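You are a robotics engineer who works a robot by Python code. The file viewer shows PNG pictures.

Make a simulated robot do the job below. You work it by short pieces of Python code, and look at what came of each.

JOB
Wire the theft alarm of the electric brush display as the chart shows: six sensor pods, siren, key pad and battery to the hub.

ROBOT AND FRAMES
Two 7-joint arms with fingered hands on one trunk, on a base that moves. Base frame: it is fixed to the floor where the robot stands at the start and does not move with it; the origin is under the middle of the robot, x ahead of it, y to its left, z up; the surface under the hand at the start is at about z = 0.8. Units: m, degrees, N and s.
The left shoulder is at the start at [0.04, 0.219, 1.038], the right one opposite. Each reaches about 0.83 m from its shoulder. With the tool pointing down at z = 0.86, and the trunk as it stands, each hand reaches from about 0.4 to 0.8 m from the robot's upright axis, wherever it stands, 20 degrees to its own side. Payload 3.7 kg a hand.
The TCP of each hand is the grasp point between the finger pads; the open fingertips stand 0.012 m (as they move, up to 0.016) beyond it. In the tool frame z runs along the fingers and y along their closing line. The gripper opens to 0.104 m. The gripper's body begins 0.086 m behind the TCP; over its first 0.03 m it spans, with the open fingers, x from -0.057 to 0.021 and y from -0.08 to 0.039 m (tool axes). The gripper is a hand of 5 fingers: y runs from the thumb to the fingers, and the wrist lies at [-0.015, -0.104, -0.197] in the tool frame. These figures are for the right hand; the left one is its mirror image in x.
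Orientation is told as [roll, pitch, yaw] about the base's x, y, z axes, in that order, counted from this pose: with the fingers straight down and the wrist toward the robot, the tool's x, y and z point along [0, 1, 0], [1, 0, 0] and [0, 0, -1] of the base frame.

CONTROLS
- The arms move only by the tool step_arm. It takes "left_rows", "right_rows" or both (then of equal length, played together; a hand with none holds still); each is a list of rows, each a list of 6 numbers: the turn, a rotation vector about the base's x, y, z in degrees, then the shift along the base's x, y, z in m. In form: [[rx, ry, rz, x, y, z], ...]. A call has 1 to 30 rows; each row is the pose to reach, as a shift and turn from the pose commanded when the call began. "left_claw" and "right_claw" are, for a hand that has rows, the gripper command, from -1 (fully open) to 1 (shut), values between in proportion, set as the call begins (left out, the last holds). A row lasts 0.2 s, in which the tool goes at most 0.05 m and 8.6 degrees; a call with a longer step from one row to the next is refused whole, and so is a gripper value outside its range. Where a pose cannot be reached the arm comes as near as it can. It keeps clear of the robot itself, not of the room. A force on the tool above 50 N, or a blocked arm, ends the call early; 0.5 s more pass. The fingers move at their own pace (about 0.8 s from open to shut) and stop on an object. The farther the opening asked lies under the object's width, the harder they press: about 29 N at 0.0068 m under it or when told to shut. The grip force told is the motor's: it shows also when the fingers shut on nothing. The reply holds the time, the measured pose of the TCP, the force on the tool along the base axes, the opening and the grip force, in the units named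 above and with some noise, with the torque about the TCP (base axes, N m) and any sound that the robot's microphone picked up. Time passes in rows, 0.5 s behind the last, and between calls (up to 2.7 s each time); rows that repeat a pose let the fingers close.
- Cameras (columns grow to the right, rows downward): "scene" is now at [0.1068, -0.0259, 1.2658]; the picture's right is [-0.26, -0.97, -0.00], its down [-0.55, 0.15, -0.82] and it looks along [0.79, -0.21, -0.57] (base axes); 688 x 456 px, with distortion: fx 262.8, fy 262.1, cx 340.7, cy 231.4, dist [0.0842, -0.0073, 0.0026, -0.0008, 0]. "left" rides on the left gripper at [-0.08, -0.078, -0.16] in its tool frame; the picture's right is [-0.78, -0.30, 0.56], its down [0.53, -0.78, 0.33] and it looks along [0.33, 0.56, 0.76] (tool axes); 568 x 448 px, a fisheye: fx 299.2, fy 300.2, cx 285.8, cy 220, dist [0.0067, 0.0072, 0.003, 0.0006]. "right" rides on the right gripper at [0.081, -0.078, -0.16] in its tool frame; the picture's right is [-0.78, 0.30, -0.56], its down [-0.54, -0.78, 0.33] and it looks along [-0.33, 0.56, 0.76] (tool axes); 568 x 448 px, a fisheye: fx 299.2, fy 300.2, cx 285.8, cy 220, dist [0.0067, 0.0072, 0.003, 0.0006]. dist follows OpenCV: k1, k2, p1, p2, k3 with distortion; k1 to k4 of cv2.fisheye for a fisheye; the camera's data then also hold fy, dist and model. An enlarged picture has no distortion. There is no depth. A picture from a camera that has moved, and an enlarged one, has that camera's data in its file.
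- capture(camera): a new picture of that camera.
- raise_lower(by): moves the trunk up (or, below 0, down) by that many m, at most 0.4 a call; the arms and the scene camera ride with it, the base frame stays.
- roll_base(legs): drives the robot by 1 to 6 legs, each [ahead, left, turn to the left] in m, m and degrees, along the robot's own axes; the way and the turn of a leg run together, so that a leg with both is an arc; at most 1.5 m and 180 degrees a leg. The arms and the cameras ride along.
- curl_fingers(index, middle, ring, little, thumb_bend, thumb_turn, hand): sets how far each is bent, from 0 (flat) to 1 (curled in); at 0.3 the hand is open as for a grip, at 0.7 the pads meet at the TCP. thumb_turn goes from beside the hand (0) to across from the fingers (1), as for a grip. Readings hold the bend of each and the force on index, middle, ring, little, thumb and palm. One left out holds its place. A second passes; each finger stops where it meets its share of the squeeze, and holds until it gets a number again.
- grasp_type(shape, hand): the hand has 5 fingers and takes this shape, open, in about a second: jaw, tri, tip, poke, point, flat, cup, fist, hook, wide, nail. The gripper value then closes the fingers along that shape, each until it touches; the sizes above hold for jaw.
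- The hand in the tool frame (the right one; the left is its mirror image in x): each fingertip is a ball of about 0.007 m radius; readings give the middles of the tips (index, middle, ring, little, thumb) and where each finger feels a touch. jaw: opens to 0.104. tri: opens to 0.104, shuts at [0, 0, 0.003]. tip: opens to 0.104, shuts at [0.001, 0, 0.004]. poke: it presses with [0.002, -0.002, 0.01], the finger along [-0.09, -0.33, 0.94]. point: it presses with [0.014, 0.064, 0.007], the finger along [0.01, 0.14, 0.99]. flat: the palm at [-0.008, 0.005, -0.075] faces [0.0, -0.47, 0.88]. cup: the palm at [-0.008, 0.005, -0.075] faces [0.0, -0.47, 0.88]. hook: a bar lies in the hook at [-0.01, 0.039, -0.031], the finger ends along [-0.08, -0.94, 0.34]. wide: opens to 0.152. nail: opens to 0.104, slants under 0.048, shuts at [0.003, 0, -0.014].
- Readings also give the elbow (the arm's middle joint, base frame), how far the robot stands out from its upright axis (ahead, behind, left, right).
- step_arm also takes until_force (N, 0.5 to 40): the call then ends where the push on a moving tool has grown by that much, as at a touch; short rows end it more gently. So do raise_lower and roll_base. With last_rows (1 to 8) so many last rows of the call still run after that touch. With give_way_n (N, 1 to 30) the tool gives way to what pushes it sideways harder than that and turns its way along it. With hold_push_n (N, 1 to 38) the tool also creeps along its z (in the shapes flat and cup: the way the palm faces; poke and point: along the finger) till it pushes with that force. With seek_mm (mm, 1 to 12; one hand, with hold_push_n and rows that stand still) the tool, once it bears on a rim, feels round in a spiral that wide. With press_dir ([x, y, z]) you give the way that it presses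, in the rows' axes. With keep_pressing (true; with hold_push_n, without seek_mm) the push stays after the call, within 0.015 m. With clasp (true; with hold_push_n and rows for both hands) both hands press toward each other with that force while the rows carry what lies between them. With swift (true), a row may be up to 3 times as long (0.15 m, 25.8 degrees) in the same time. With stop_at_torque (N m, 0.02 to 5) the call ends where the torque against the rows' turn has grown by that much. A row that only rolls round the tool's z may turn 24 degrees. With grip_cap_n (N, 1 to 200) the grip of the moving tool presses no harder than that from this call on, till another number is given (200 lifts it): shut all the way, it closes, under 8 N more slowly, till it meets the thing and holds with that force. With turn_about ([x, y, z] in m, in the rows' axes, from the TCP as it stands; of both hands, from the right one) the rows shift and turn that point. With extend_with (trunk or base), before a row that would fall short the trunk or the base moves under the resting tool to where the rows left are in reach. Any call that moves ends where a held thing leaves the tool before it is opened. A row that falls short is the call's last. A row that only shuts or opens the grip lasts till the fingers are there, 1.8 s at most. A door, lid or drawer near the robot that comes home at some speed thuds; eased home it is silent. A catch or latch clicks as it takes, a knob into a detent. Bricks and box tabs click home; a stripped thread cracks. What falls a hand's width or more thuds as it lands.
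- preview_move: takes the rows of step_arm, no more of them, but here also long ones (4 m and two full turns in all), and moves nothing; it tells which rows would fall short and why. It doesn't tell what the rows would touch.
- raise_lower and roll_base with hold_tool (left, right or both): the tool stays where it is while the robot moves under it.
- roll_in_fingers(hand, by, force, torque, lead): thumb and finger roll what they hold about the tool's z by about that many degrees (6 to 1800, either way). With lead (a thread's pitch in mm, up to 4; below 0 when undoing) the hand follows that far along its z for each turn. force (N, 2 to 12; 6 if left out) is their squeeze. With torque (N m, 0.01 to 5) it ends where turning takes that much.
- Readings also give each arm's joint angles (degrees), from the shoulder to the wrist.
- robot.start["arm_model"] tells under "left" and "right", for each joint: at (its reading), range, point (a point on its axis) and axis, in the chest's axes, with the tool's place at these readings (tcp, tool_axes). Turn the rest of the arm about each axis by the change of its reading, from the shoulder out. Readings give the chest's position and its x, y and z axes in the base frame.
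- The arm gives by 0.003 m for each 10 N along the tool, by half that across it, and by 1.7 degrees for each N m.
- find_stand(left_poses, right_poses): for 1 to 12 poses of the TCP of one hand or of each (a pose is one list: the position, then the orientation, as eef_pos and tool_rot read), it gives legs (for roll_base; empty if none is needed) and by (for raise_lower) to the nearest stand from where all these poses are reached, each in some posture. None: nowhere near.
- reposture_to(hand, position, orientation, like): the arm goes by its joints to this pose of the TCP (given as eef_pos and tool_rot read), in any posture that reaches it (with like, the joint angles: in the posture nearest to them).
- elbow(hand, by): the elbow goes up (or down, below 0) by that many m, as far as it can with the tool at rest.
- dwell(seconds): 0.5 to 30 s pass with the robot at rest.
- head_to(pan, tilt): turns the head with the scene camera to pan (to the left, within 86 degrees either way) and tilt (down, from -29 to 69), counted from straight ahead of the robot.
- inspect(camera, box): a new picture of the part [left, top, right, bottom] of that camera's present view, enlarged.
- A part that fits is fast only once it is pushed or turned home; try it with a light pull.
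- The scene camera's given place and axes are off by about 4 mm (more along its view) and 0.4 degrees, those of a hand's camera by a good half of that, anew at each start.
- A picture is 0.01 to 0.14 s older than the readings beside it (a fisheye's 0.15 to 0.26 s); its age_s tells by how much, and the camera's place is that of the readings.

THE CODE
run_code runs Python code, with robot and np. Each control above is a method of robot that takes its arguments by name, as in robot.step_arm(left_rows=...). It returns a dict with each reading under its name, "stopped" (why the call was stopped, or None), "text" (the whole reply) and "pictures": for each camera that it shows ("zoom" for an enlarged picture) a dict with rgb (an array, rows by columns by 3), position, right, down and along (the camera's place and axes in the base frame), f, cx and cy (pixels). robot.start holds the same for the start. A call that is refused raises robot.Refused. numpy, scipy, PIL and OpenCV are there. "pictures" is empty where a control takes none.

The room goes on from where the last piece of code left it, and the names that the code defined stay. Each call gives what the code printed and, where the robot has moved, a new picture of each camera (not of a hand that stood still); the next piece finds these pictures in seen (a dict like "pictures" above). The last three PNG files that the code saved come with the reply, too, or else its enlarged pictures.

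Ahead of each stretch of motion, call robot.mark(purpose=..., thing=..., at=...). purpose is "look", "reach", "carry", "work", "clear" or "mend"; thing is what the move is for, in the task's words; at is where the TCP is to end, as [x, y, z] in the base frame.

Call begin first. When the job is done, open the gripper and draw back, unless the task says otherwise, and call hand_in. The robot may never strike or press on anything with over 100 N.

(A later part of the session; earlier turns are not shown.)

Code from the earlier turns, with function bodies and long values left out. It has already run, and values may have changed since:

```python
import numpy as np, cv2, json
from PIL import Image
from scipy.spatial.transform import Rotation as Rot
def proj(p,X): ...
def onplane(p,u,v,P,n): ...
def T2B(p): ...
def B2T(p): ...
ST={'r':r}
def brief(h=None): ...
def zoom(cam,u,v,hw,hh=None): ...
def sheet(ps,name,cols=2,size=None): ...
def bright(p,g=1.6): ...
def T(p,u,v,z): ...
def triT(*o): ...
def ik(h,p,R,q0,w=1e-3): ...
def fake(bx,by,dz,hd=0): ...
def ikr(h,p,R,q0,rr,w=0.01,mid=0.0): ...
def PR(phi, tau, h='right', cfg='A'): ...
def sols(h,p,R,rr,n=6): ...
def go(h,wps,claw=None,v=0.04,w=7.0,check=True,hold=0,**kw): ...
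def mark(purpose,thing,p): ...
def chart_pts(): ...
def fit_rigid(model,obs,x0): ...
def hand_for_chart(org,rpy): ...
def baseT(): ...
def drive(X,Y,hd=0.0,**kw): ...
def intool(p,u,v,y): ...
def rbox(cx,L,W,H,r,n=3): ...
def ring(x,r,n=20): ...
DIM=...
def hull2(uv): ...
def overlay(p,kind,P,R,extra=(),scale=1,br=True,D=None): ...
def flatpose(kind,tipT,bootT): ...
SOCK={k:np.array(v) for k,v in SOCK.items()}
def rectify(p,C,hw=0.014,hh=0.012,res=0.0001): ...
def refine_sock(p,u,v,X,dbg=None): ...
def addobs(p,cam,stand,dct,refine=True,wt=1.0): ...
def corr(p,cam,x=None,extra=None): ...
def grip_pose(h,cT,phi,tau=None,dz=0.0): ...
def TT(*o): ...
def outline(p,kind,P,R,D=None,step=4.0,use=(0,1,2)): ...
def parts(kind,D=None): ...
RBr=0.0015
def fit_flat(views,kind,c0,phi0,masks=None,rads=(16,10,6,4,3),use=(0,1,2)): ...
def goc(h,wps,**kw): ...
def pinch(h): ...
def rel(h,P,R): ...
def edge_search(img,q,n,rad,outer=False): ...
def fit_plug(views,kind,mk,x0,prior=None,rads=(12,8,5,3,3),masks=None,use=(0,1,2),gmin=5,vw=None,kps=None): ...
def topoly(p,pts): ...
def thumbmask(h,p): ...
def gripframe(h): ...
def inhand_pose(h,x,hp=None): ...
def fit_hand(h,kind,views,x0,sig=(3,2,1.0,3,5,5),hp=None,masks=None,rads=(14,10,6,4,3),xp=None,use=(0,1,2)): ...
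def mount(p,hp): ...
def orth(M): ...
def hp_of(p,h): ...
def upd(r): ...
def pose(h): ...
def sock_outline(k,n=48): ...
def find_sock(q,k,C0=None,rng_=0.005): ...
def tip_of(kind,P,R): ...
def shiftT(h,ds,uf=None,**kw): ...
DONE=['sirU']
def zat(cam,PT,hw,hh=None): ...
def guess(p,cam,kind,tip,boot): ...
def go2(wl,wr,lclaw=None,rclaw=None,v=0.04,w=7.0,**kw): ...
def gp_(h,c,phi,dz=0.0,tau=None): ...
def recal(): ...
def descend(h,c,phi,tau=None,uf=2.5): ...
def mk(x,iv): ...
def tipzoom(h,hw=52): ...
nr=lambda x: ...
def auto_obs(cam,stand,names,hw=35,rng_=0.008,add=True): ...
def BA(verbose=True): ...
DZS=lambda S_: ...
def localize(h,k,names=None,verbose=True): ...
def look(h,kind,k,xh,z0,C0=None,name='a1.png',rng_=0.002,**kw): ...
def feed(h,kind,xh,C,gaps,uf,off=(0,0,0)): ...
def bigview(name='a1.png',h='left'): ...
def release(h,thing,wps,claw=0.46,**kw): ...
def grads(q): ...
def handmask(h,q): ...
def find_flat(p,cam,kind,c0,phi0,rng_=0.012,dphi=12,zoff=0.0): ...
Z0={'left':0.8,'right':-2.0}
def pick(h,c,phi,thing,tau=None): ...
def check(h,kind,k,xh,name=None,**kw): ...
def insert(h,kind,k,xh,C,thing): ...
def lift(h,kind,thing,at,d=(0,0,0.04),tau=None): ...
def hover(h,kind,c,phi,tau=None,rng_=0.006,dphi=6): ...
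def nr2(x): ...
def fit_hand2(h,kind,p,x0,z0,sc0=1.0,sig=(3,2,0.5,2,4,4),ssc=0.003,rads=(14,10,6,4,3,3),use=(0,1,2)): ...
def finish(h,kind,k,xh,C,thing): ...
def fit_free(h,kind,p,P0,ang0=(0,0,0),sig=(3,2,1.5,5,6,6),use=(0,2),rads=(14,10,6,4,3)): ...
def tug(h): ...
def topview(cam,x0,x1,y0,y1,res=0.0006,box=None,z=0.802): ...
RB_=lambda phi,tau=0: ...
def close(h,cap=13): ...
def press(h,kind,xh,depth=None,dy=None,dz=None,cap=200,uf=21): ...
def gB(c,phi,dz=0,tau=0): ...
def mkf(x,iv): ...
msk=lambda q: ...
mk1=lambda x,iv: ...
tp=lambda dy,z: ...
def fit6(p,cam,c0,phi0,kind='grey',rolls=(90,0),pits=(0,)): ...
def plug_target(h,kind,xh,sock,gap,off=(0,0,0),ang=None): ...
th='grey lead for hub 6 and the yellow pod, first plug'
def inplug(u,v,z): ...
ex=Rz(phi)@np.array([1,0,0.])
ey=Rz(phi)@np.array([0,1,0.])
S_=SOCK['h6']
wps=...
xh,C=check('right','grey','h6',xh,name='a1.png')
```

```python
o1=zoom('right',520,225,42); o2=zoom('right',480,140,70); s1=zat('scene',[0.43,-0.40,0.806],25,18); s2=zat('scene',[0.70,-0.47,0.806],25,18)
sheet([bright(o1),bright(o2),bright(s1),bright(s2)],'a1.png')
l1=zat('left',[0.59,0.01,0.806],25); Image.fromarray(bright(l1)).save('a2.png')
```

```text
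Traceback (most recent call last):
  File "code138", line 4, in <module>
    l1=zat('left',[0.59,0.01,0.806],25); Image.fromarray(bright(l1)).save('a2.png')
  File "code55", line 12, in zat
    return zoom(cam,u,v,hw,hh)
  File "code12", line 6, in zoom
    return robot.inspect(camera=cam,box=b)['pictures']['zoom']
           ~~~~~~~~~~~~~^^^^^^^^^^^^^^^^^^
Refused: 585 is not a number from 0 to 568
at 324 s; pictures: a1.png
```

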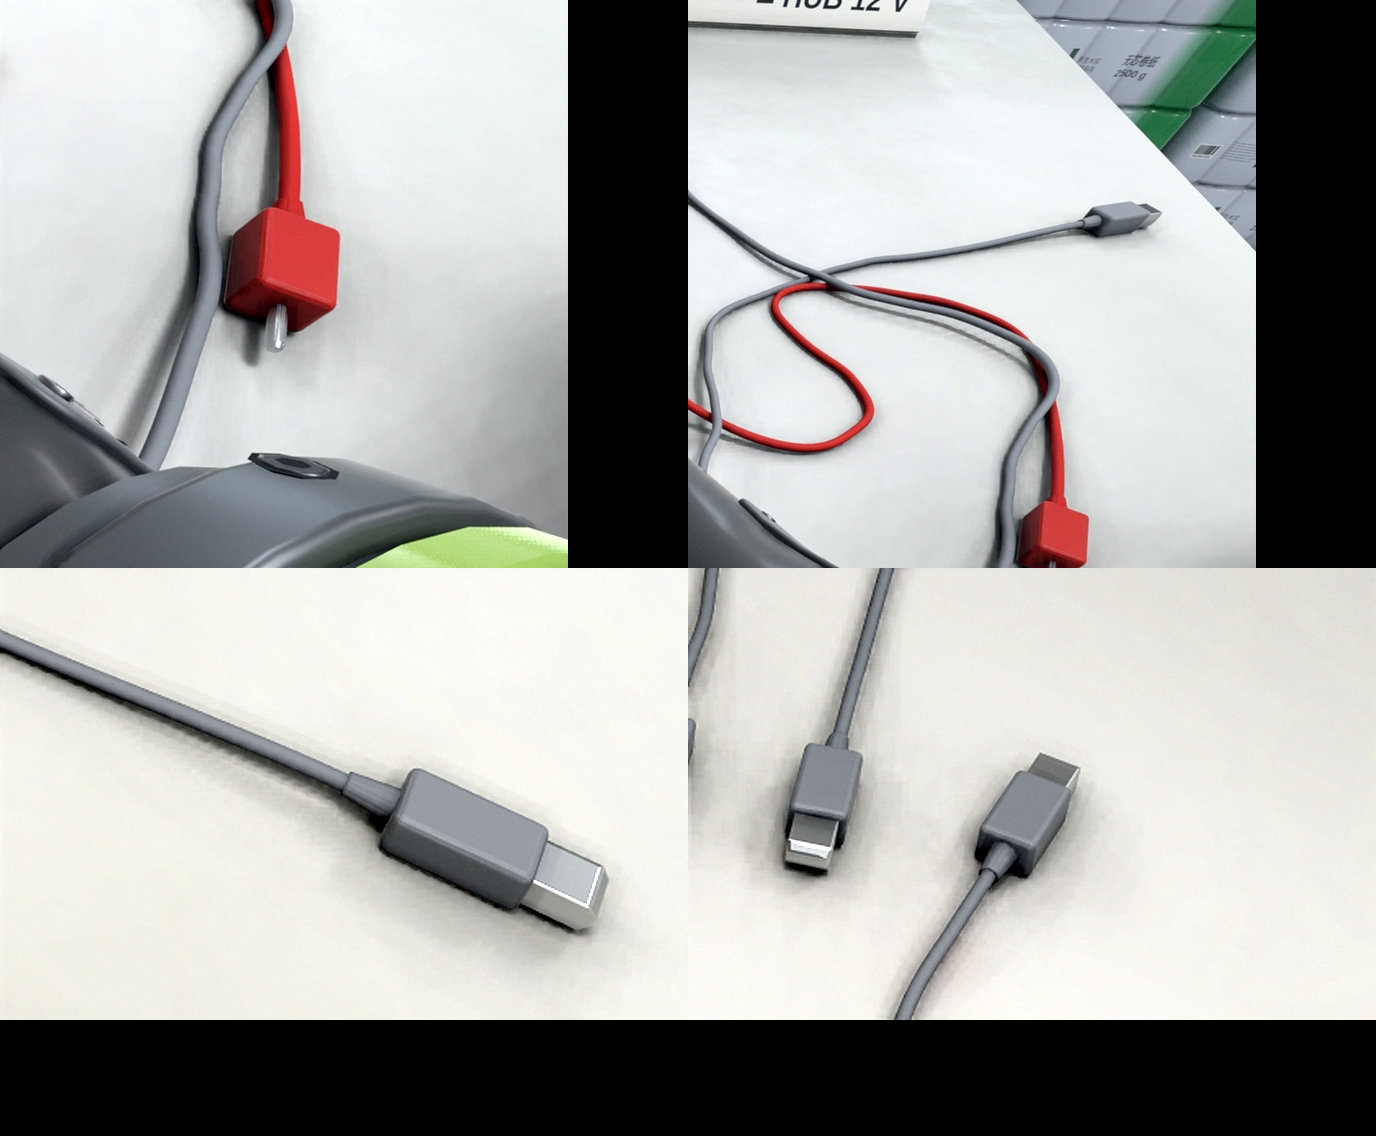

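```python
w0=release('right',th,None)
th='grey lead for hub 3 and the purple pod, first plug'
mark('reach',th,gp_('right',[0.595,0.005],40,0)[0])
go('right',w0+[gp_('right',[0.66,-0.005],15,0.085),gp_('right',[0.595,0.005],42,0.05)],hold=1); brief('right')
o1=zoom('right',272,295,62); Image.fromarray(bright(o1)).save('a1.png')
s1=zat('scene',[0.82,-0.21,0.92],30,20); Image.fromarray(bright(s1)).save('a2.png')
```

```text
right T [0.5925 0.0007 0.8627] rpyT [ 40.   -0.1 -48.3] F [0.4 1.1 0.1] w 0.0295 g 0.1 ff [0.1, 0.0, 0.0, 0.1, 0.0, 0.0] 
   q [26.2, 36.0, -62.6, 124.3, -10.7, -87.6, 128.4] elbowT [ 0.307 -0.282  0.963]
stopped None t 328.4 []
at 328 s; pictures: scene, right, a1.png, a2.png
```

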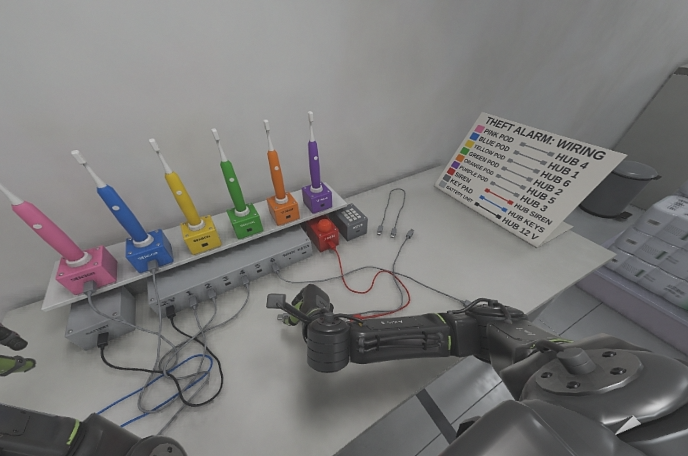

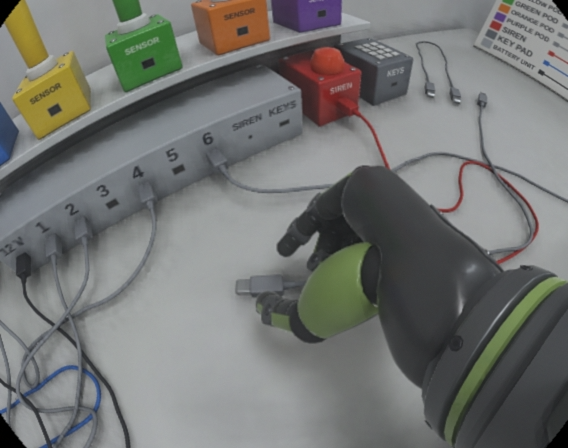

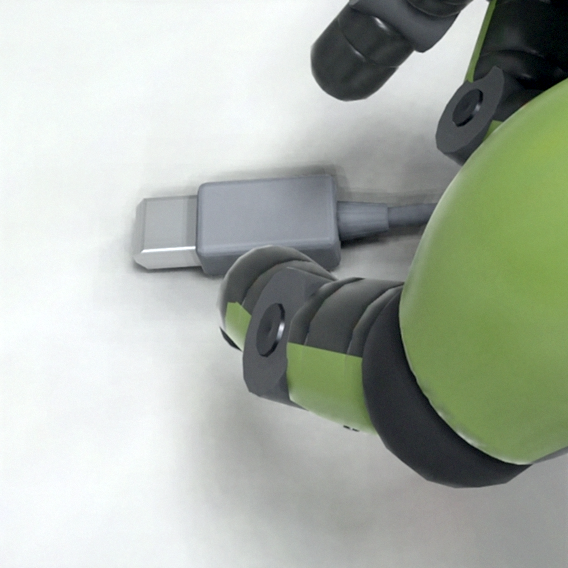

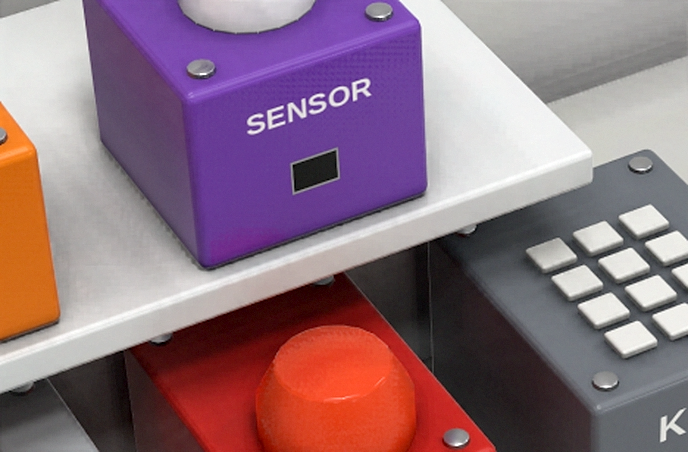

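```python
c,phi=guess(o1,'right','grey',(135,235),(388,217)); print(c,phi)
c1,phi1=find_flat(o1,'right','greyS',c,phi,rng_=0.005,dphi=8); i1=find_flat.im
c2,phi2=find_flat(o1,'right','grey',c,phi,rng_=0.005,dphi=8); i2=find_flat.im
xb=fit6(o1,'right',c,phi)
sheet([i1,i2],'a1.png')
q=corr(s1,'scene'); n_=T2B([1,0,0])
Pb=B2T(onplane(q,320,229,T2B(SOCK['purple']),n_)); print('pod foot',Pb,'socket',B2T(onplane(q,316,171,T2B(SOCK['purple']),n_)))
print('shelf edge',T(q,330,243,Pb[2]),T(q,592,157,Pb[2]))
```

```text
[0.6148 0.0068 0.8063] 61.41340798029971
flat [0.6159 0.0044 0.8075] 61.4 score 0.22
flat [0.6139 0.0078 0.806 ] 56.9 score 0.22
90 0 [611.5   7.1 812.6 120.9 -17.6  70.1] 0.25 [111]
0 0 [611.9   7.3 812.1  10.5   0.   62.2] 0.38 [116]
pod foot [ 0.8276 -0.2052  0.9189] socket [ 0.8276 -0.2053  0.9384]
shelf edge [ 0.8207 -0.2048  0.9189] [ 0.8183 -0.286   0.9189]
at 328 s; pictures: a1.png
```

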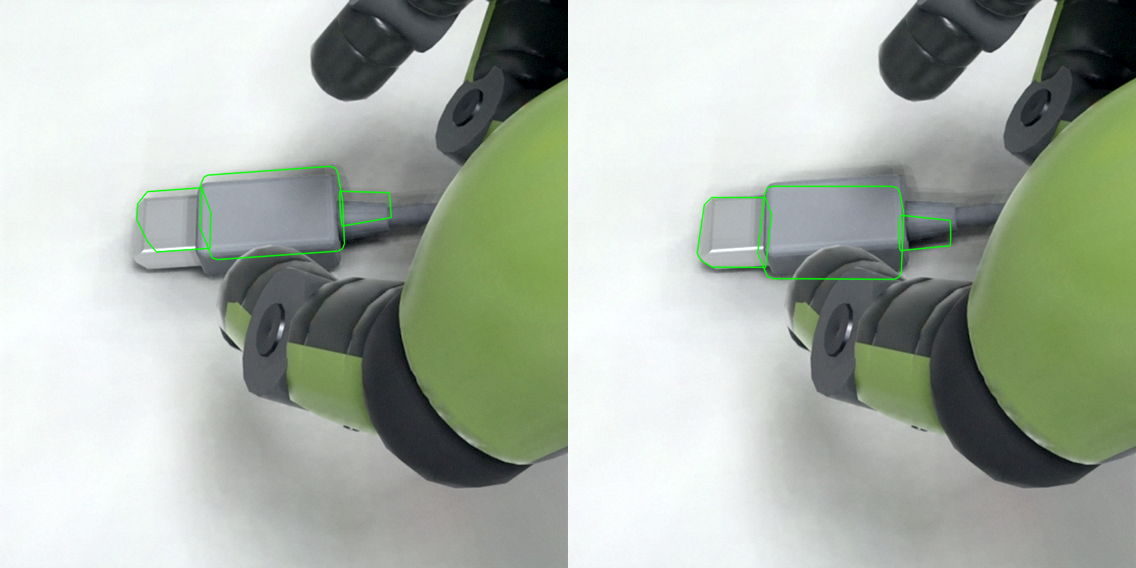

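```python
c=np.array([0.6145,0.007,0.806]); phi=61.5
go('right',[gp_('right',c,phi,0.024)],hold=1); brief('right')
o1=zoom('right',272,288,62); s1=zat('scene',c,22,16)
c2,phi2=find_flat(o1,'right','grey',c,phi,rng_=0.005,dphi=6); i2=find_flat.im
xb=fit6(o1,'right',c2,phi2)
sheet([i2,bright(s1)],'a1.png')
```

```text
right T [0.6107 0.0045 0.8348] rpyT [ 40.1   0.2 -28.2] F [0.2 0.9 1. ] w 0.0295 g 0.0 ff [0.0, 0.0, 0.0, 0.1, 0.1, 0.1] 
   q [29.8, 45.1, -64.5, 117.3, -0.1, -59.1, 119.1] elbowT [ 0.31  -0.321  1.002]
stopped None t 329.7 []
flat [0.6131 0.0049 0.806 ] 62.0 score 0.33
90 0 [613.5   4.5 804.5 125.5 -25.4  73.8] 0.2 [92]
0 0 [609.8   5.3 812.2   8.    3.5  60.1] 0.19 [88]
at 330 s; pictures: scene, right, a1.png
```

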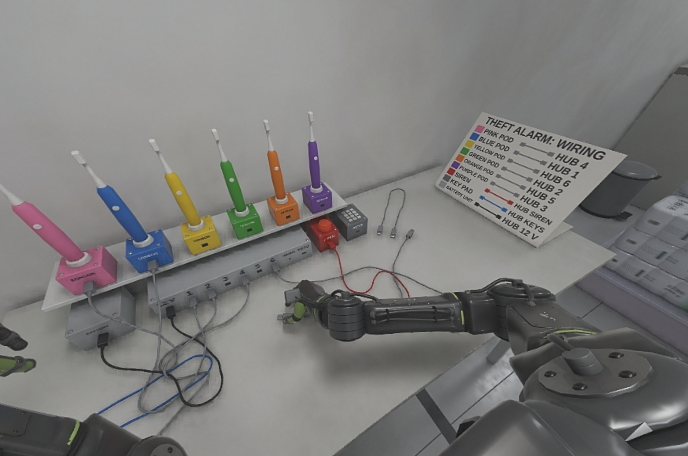

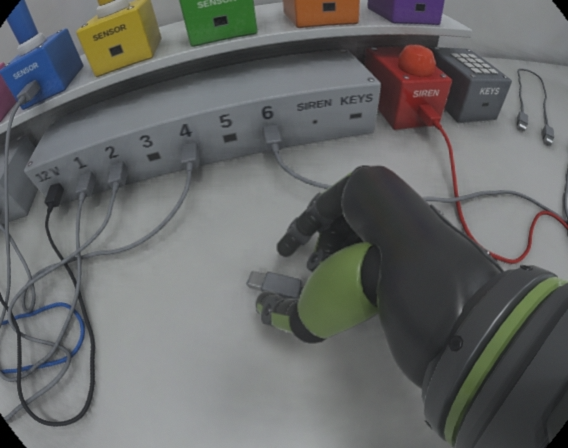

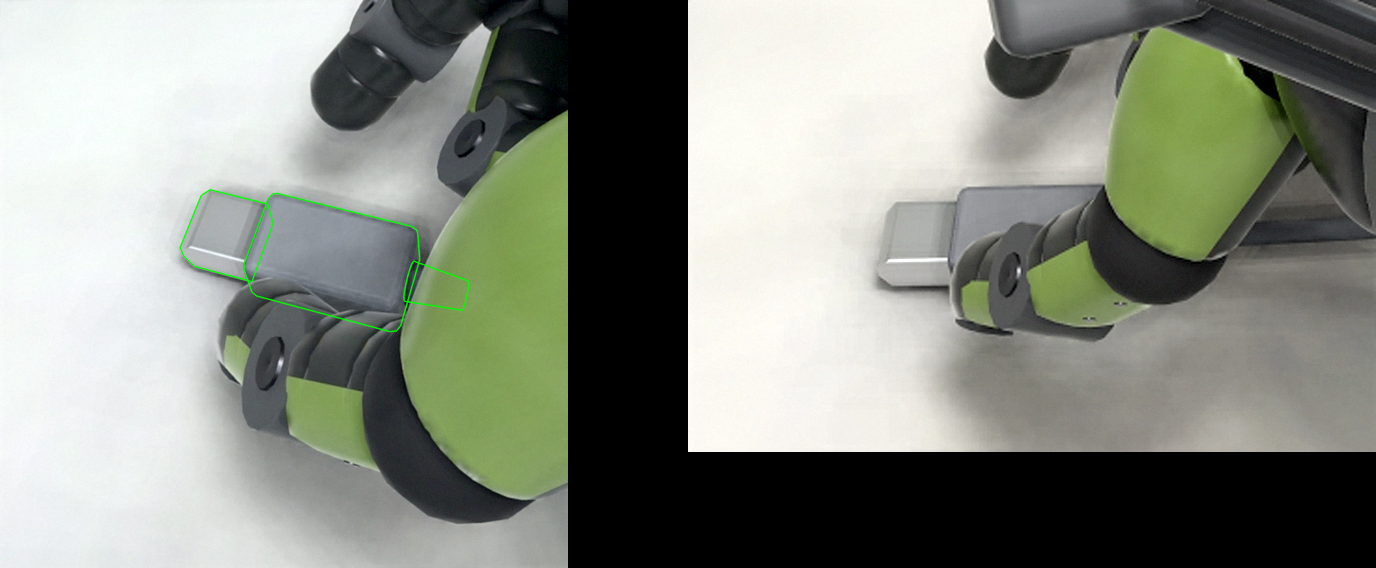

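```python
S_=SOCK['h3']; c,phi=c2,phi2
if pick('right',c,phi,th):
    xh=lift('right','grey',th,T2B([0.755,S_[1],0.835]),d=(0.005,-0.02,0.045)); Image.fromarray(lift.im).save('a1.png')
```

```text
right T [0.6138 0.0036 0.812 ] rpyT [ 40.1  -0.1 -28.3] F [-0.2  0.4  2. ] w 0.0261 g 0.1 ff [0.1, 0.0, 0.0, 0.0, 1.4, 0.0] 
   q [27.6, 43.8, -64.5, 113.4, -3.3, -55.7, 119.9] elbowT [ 0.302 -0.315  0.988]
stopped stopped in row 6 (right hand): the force on the tool changed by as much as was asked; the commanded pose now lies on the row's line, as far along as the tool got t 331.8 []
pinch [0.615  0.0059 0.8089] [None, None, None, None, [-0.005, -0.0234, 0.0112]]
closed w 0.0105 g 6.2 [6.3, 0.0, 0.0, 0.0, 6.6, 0.1] [[0.0004, 0.0077, 0.0038], None, None, None, [-0.0006, -0.0087, 0.0046]]
right T [ 0.617  -0.0154  0.8583] rpyT [ 40.1  -0.1 -28.3] F [-0.3  0.3  0.8] w 0.0112 g 6.5 ff [6.0, 0.0, 0.0, 0.1, 6.1, 0.0] 
   q [30.7, 48.7, -61.6, 119.8, 4.4, -58.7, 116.7] elbowT [ 0.304 -0.336  1.014]
stopped None t 334.9 []
in hand [-2.   -0.45 -1.77  1.22  0.26  3.94] sc 0.25 tip [24.79  1.39 -1.89] res 0.14 [131]
at 335 s; pictures: scene, right, a1.png
```

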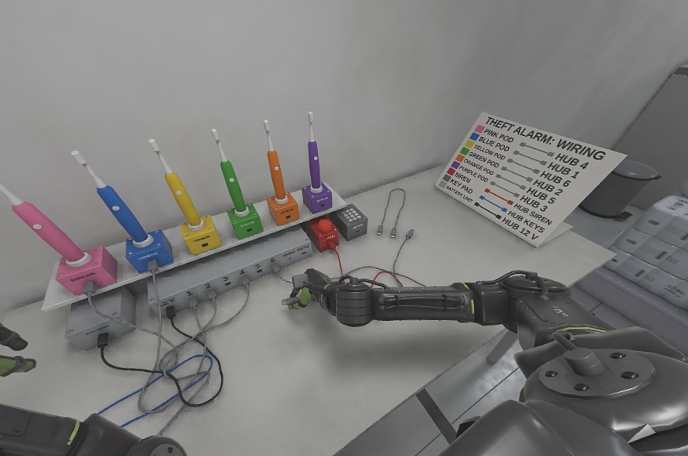

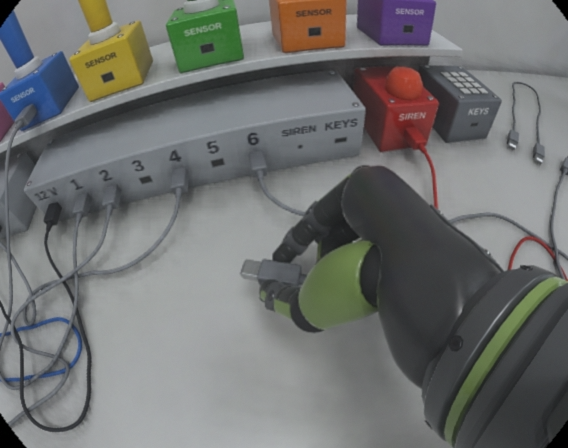

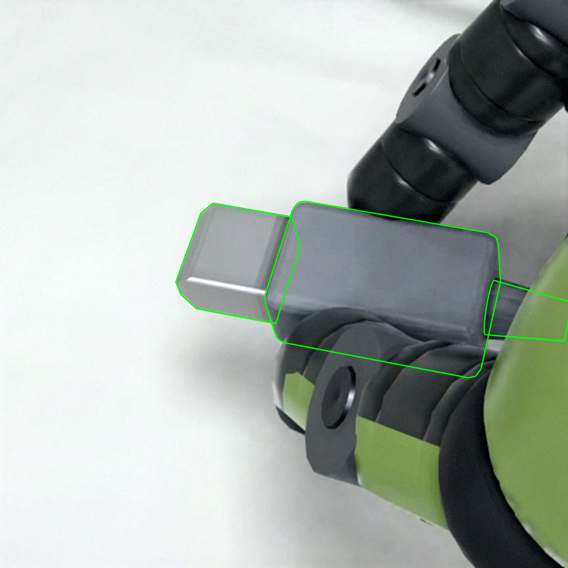

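```python
drive(0.14,0.235)
xh[3]*=0.3
wps=[plug_target('right','grey',xh,S_,0.08,off=(0,0,0.02),ang=(0,0,22)),plug_target('right','grey',xh,S_,0.035),plug_target('right','grey',xh,S_,0.008)]
go('right',wps,hold=2,claw=1.0,grip_cap_n=13); brief('right')
xh0=xh.copy(); xh,C=check('right','grey','h3',xh,name='a1.png')
```

```text
base [0.1376 0.2337 0.2   ] None
right T [0.7355 0.1128 0.8379] rpyT [ 40.2  -0.4 -94.1] F [0.6 0.1 0.2] w 0.0118 g 5.9 ff [5.8, 0.0, 0.1, 0.0, 5.9, 0.1] 
   q [41.4, 3.0, -53.7, 70.3, -19.0, -102.5, 147.7] elbowT [0.398 0.013 0.971]
stopped None t 340.5 []
loc ['h3', 'h5', 'hS', 'yellow', 'green'] ex [1.71 0.74 0.7  0.15 0.07 0.06] sd [0.27 0.18 0.23] maxres 0.7 C [0.771  0.1101 0.8314]
in hand [-1.6  -0.16 -2.21 11.21  5.51  0.01] sc -0.15 tip [25.13 -0.16 -4.79] res 0.23 [94] 
socket [0.771  0.1101 0.8314] score 0.89 | tip-socket mm [-7.88  0.54 -1.2 ] ang [10.8  5.3 -4.2]
at 341 s; pictures: scene, right, left, a1.png
```

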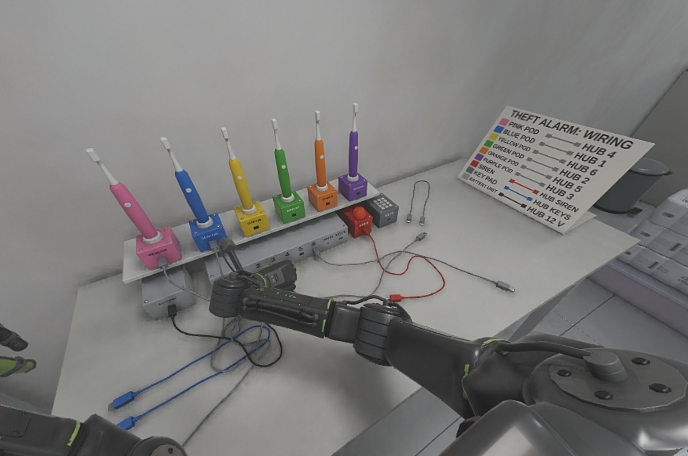

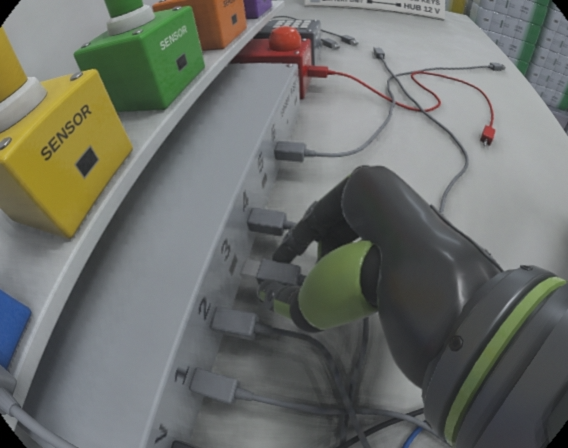

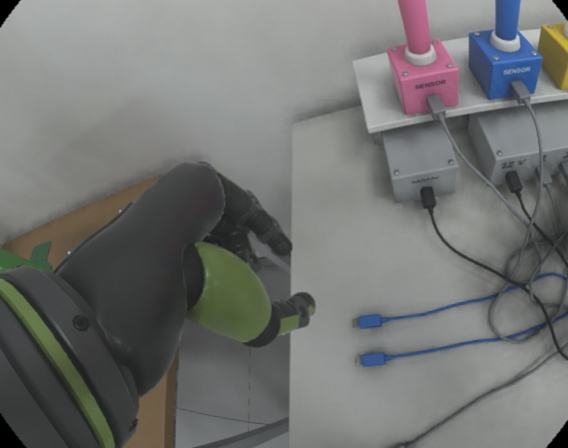

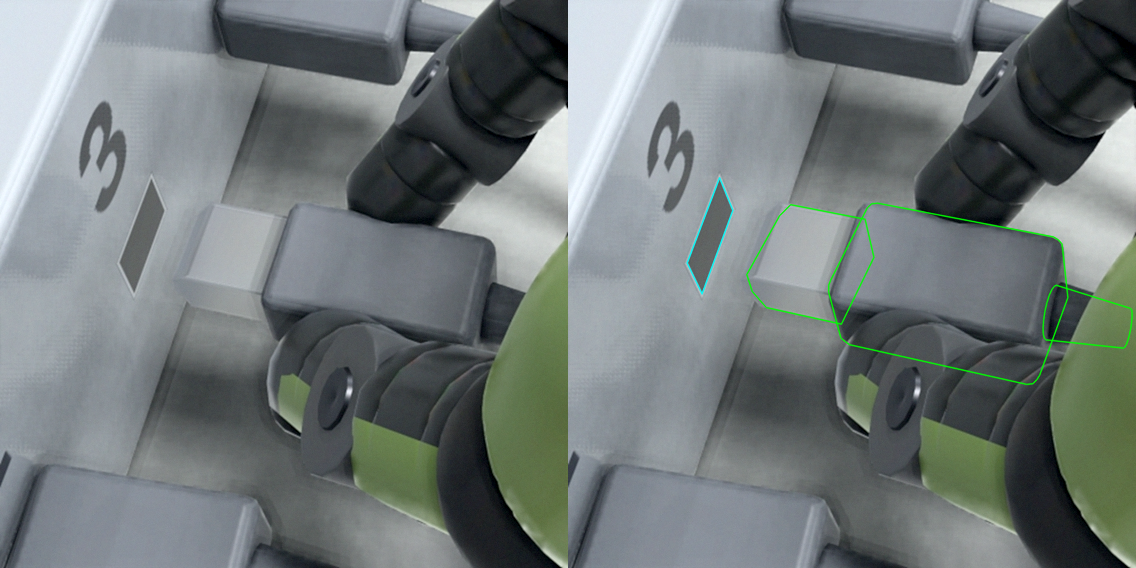

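```python
xh,C=look('right','grey','h3',xh0,Z0['right'],C0=C,rng_=0.0004,name=None,sig=(3,2,0.5,0.08,2,4)); ims=list(look.ims)
if fit_hand2.res<0.5 and abs(xh[3])<4:
    xh2,C=insert('right','grey','h3',xh,C,th); ims+=insert.ims
sheet(ims,'a1.png')
```

```text
in hand [-1.97 -0.05 -1.96  0.18  8.6  -1.29] sc 1.33 tip [24.57 -0.65 -5.97] res 0.27 [98] 
socket [0.771  0.1101 0.8314] score 0.87 | tip-socket mm [-8.46  0.08 -2.38] ang [-0.2  8.4 -5.5]
Traceback (most recent call last):
  File "code144", line 4, in <module>
    xh2,C=insert('right','grey','h3',xh,C,th); ims+=insert.ims
          ~~~~~~^^^^^^^^^^^^^^^^^^^^^^^^^^^^^
  File "code75", line 6, in insert
    r=feed(h,kind,xh,C,gaps,5)
  File "code65", line 20, in feed
    r=upd(robot.step_arm(**{h+'_rows':torows(ps,p0,Ra)},until_force=uf)); brief(h); print('heard',r.get('heard')); return r
          ~~~~~~~~~~~~~~^^^^^^^^^^^^^^^^^^^^^^^^^^^^^^^^^^^^^^^^^^^^^^^
Refused: row 1 steps farther than a row can; nothing moved
at 341 s; pictures: scene, 1010_zoom.png
```

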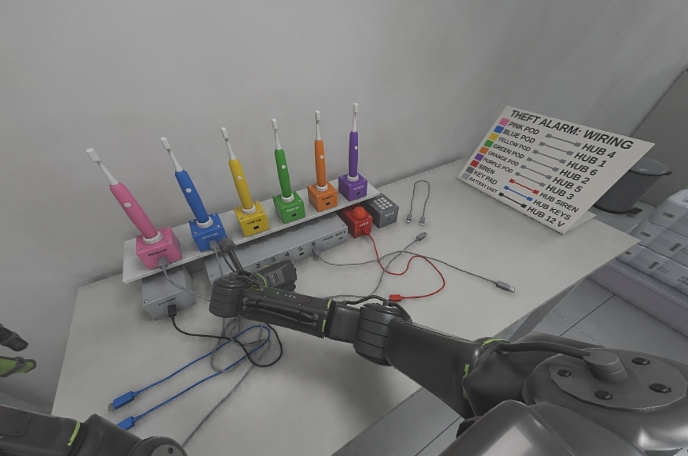

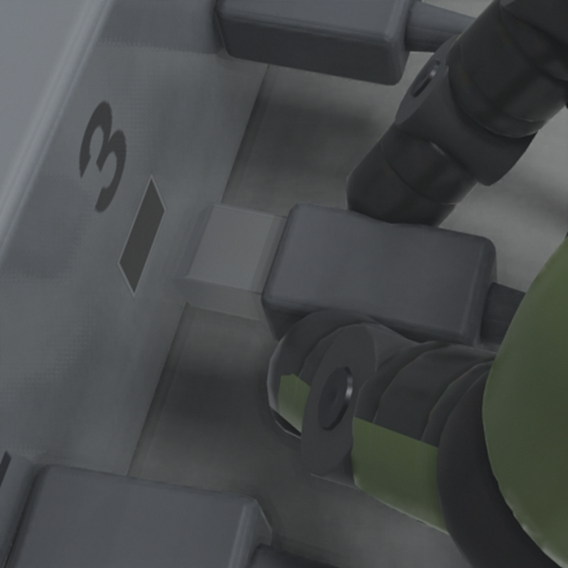

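```python
def inner_edges(kind):
    D=DIM[kind]; L=D['L']/2; W=D['W']/2; H=D['H']/2; k=RBr*(1-np.sqrt(.5)); E=[]
    top=[[-L+k,W-k,H-k],[L-k,W-k,H-k],[L-k,-W+k,H-k],[-L+k,-W+k,H-k]]
    E+=[(top[i],top[(i+1)%4]) for i in range(4)]
    if 'tw' in D:
        w,h=D['tw']/2,D['th']/2; x1=L+D['tl']; xc=x1-D['cl']
        for s in(1,-1):
            E+=[([L,s*w,h],[xc,s*w,h]),([L,s*w,-h],[xc,s*w,-h]),([xc,s*w,h],[x1,s*(w-D['cw']),h-D['ch']])]
        E+=[([xc,w,h],[xc,-w,h]),([x1,w-D['cw'],h-D['ch']],[x1,-w+D['cw'],h-D['ch']])]
    return np.array(E)
def show_in(p,h,kind,xh,box=(150,170,520,370),sc=2):
    q=corr(p,h); P,R=inhand_pose(h,xh,hp_of(p,h)); im=cv2.resize(bright(p)[box[1]:box[3],box[0]:box[2]],None,fx=sc,fy=sc,interpolation=cv2.INTER_CUBIC).copy()
    for a,b in inner_edges(kind):
        uv=(proj(q,np.array([a,b])@R.T+P)-box[:2]+0.5)*sc-0.5
        for t in np.linspace(0,1,int(np.linalg.norm(uv[1]-uv[0])/7)+2):
            x,y=uv[0]+(uv[1]-uv[0])*t; cv2.circle(im,(int(x*16),int(y*16)),14,(255,0,0),-1,cv2.LINE_AA,4)
    return im
p=tipzoom('right'); print(RBr,ST['r']['right_fingertips'],ST['r']['right_touch'])
cands=[[-1.97,-0.05,-1.96,0.18,8.6,-1.29],[-1.7,-0.25,-1.9,1,2.5,1.6],[-1.6,-0.16,-2.21,11.21,5.51,0.01]]
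raw=cv2.resize(bright(p)[170:370,150:520],None,fx=1.85,fy=1.85,interpolation=cv2.INTER_CUBIC)
sheet([raw]+[show_in(p,'right','grey',np.array(x),sc=1.85) for x in cands],'a1.png')
```

```text
0.0015 [[0.0009, 0.0123, 0.0047], [-0.0075, -0.0022, -0.0592], [-0.0251, -0.0051, -0.0657], [-0.0373, -0.0063, -0.0698], [0.0007, -0.014, 0.0028]] [[-0.0003, 0.0077, 0.0037], None, None, None, [0.0001, -0.0084, 0.003]]
at 341 s; pictures: a1.png
```

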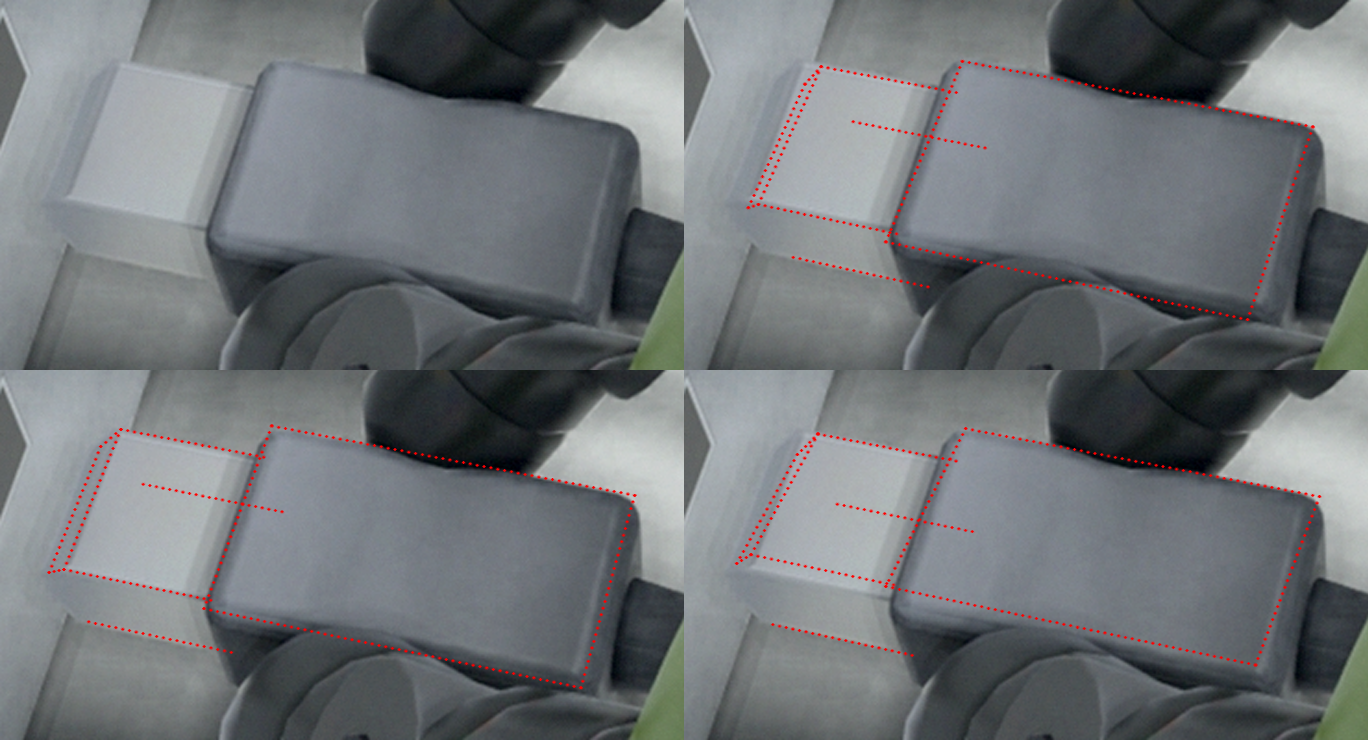

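```python
xh=np.array([-1.65,-0.2,-1.9,1,3.0,1.4])
xh2,C=insert('right','grey','h3',xh,C,th); sheet(insert.ims,'a1.png')
```

```text
right T [0.7491 0.1103 0.8351] rpyT [ 43.   -0.9 -91.2] F [-2.3 -0.6  0.7] w 0.0113 g 10.9 ff [7.9, 0.1, 0.0, 0.1, 7.7, 0.0] 
   q [41.3, 4.2, -54.7, 69.6, -20.4, -97.7, 148.2] elbowT [0.396 0.008 0.97 ]
stopped None t 342.6 []
heard None
loc ['h5', 'hS', 'yellow', 'green'] ex [-0.09  0.22  2.03  0.12 -0.03  0.01] sd [0.45 0.25 0.3 ] maxres 0.8 C [0.7724 0.1111 0.8299]
in hand [-2.57 -0.55 -2.01  0.    4.36  3.7 ] sc -0.08 tip [24.15  1.18 -4.05] res 0.25 [58] 
socket [0.7724 0.1111 0.8299] score 0.39 | tip-socket mm [ 3.75 -0.26 -0.45] ang [-1.1  1.4  2.5]
at 343 s; pictures: scene, right, a1.png
```

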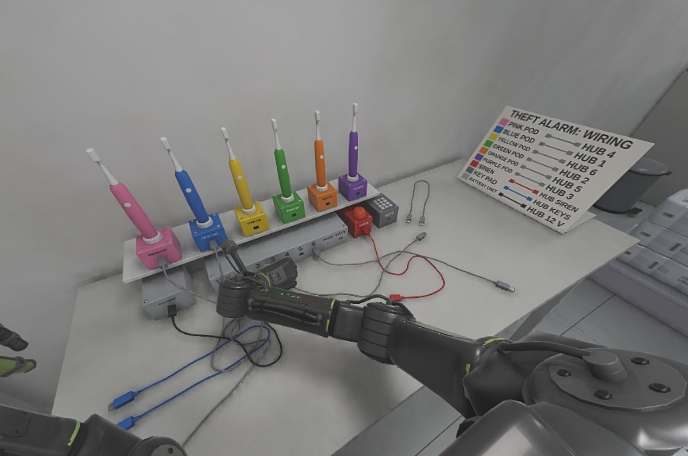

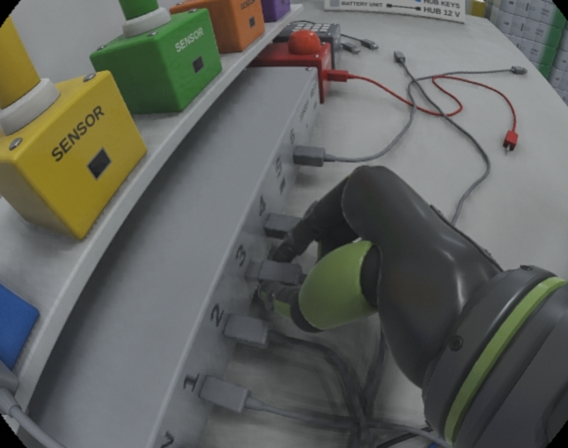

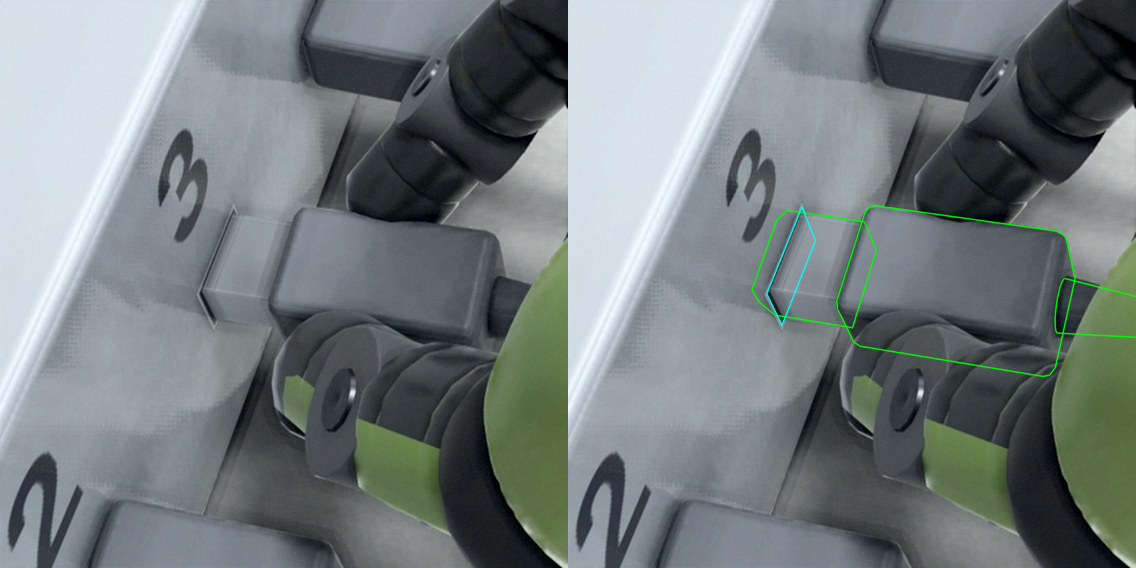

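```python
r=shiftT('right',[[0,0.0008,0]],right_claw=1.0,grip_cap_n=200)
ims=[bright(tipzoom('right'))]; ok=False
if r['right_grip_force']>20:
    if press('right','grey',xh2,dy=0.0005):
        ok=tug('right'); ims+=[bright(tug.p)]
    else: ims+=[bright(press.p)]
print(ok); sheet(ims,'a1.png')
if ok: DONE.append('h3')
```

```text
right T [0.7507 0.1101 0.8356] rpyT [ 43.2  -0.8 -91.3] F [-3.7 -1.6  0.4] w 0.0095 g 29.1 ff [23.6, 0.1, 0.1, 0.0, 22.9, 0.1] 
   q [41.4, 4.0, -54.6, 69.2, -20.4, -97.6, 148.2] elbowT [0.398 0.014 0.971]
stopped None t 343.3 []
press 0.016 0.0005 -0.0001
right T [0.7585 0.1126 0.8371] rpyT [ 42.7  -0.8 -91.5] F [-18.5   0.4   3.5] w 0.0095 g 28.9 ff [28.7, 0.0, 0.0, 0.1, 30.4, 0.1] 
   q [43.0, 2.4, -53.9, 65.1, -20.0, -95.9, 148.0] elbowT [0.407 0.018 0.976]
stopped None t 345.6 []
False
at 346 s; pictures: scene, right, a1.png
```

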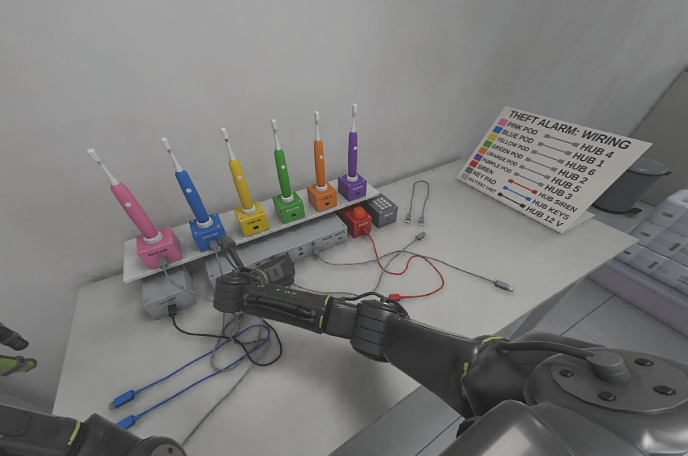

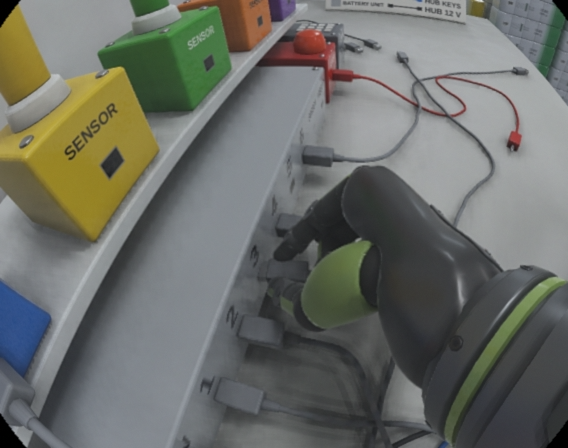

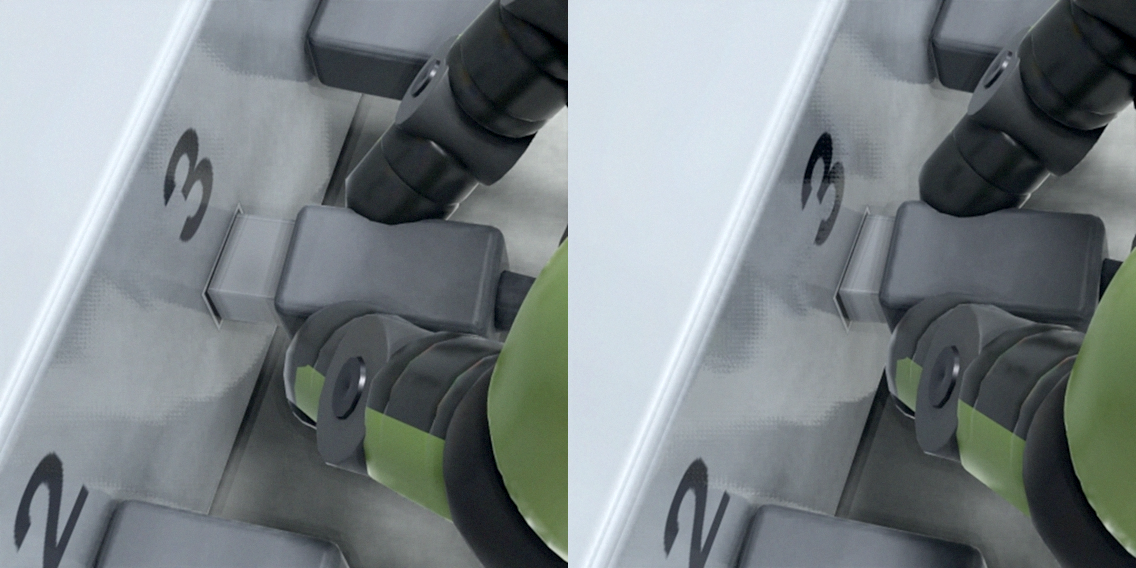

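```python
mark('mend',th,pose('right')[0]+T2B([-0.008,0,0]))
shiftT('right',[[-0.005,0.0005,0],[-0.0098,0.001,0]])
upd(robot.step_arm(right_rows=[[0]*6]*2,right_claw=0.52)); brief('right')
p=tipzoom('right'); C=localize('right','h3')
x=fit_free('right','grey',p,C+[-0.020,-0.001,0],ang0=(0,0,4)); print('tip',(x[:3]/1e3+Rot.from_euler('xyz',x[3:],degrees=True).apply([0.02685,0,0])-C)*1e3,'pinch',pinch('right'))
sheet([bright(p),fit_free.im],'a1.png')
```

```text
right T [0.7579 0.1116 0.8364] rpyT [ 43.1  -0.7 -91.2] F [-3.7 -0.9  0.7] w 0.0096 g 28.8 ff [28.8, 0.0, 0.0, 0.0, 28.1, 0.0] 
   q [42.2, 3.0, -53.9, 67.2, -20.5, -96.5, 148.0] elbowT [0.402 0.017 0.976]
stopped None t 346.2 []
right T [0.7557 0.1122 0.8358] rpyT [ 43.1  -0.9 -91.1] F [-0.5 -0.2 -1.2] w 0.0263 g 0.1 ff [0.1, 0.1, 0.1, 0.0, 0.1, 0.1] 
   q [42.1, 3.1, -54.1, 67.3, -20.7, -96.5, 148.0] elbowT [0.403 0.016 0.974]
stopped None t 347.7 []
loc ['h5', 'hS', 'yellow', 'green'] ex [ 1.61  0.28  2.18  0.15 -0.01  0.06] sd [0.44 0.26 0.31] maxres 0.9 C [0.7707 0.1105 0.8298]
free [752.29 109.84 831.84   0.42   4.17   3.03] 0.19 [97]
tip [8.2968 0.7688 0.0811] pinch [0.7584 0.1121 0.8329]
at 348 s; pictures: scene, right, a1.png
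```

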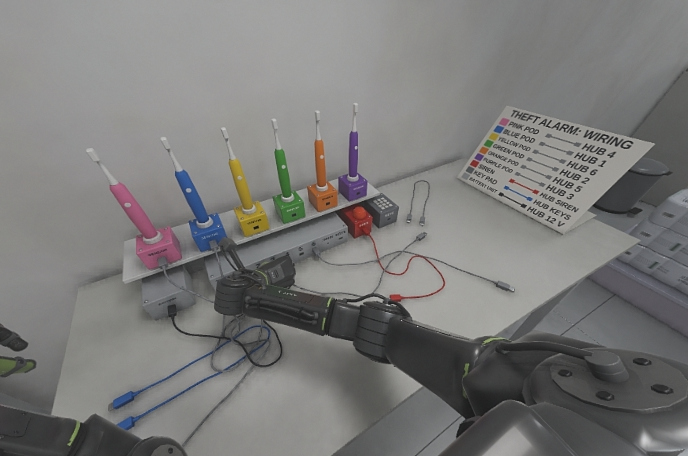

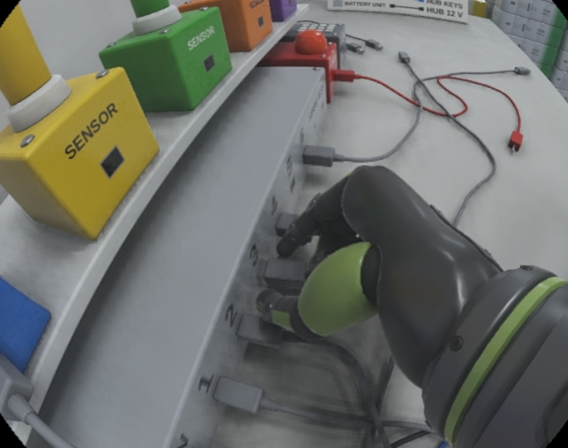

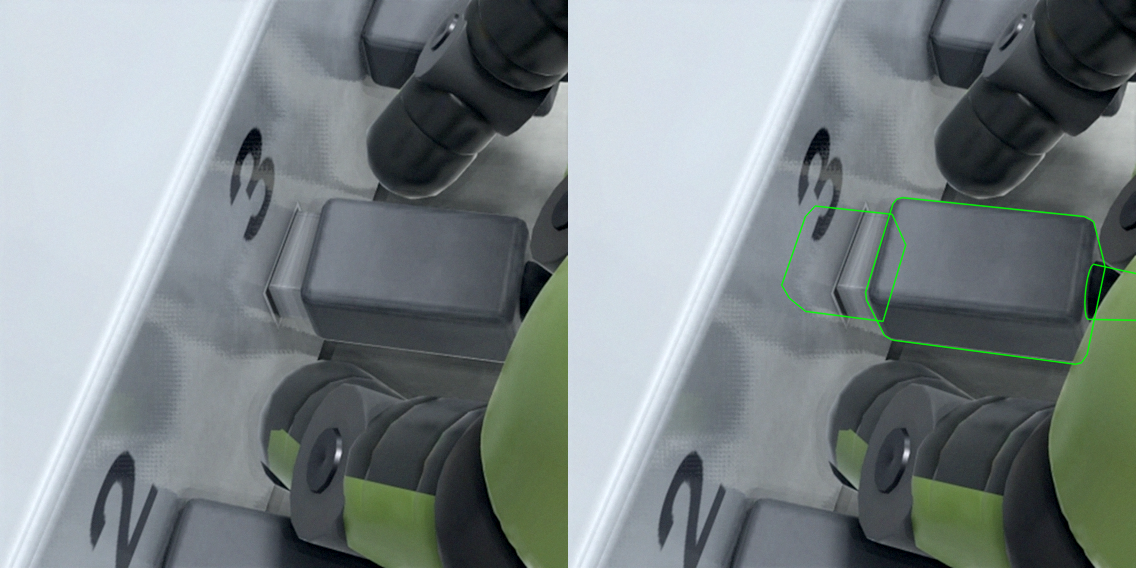

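```python
shiftT('right',[[-0.005,-0.001,-0.0005],[-0.0088,-0.0016,-0.001]])
close('right'); brief('right')
C=localize('right','h3'); xh2,C=look('right','grey','h3',[2,0,-1.2,0,6,3],-1.0,C0=C,rng_=0.0001,name='a1.png',use=(0,))
```

```text
right T [0.7475 0.1107 0.8344] rpyT [ 43.2  -0.9 -91.2] F [ 0.9 -0.4 -1.1] w 0.0265 g 0.1 ff [0.0, 0.0, 0.0, 0.0, 0.1, 0.0] 
   q [40.8, 3.8, -54.2, 69.6, -21.1, -97.6, 148.0] elbowT [0.396 0.011 0.968]
stopped None t 348.5 []
closed w 0.0117 g 12.9 [12.7, 0.1, 0.1, 0.1, 11.9, 0.0] [[-0.0001, 0.009, 0.004], None, None, None, [-0.0001, -0.0067, 0.0032]]
right T [0.7481 0.1108 0.8349] rpyT [ 43.2  -0.9 -91.2] F [ 0.1 -0.4 -0.7] w 0.0117 g 12.9 ff [12.7, 0.1, 0.1, 0.1, 11.9, 0.0] 
   q [40.8, 3.9, -54.2, 69.8, -21.1, -97.7, 148.0] elbowT [0.394 0.013 0.97 ]
stopped None t 350.2 []
loc ['h5', 'hS', 'yellow', 'green'] ex [0.47 0.45 0.86 0.07 0.08 0.06] sd [0.45 0.25 0.3 ] maxres 0.6 C [0.7721 0.1109 0.8311]
in hand [ 3.23 -0.84 -1.03  1.19  3.5   4.36] sc -0.03 tip [29.95  1.2  -2.66] res 0.26 [70] 
socket [0.7722 0.111  0.8311] score 0.37 | tip-socket mm [ 8.69  0.31 -0.08] ang [0.1 0.4 3.1]
at 350 s; pictures: scene, right, a1.png
```

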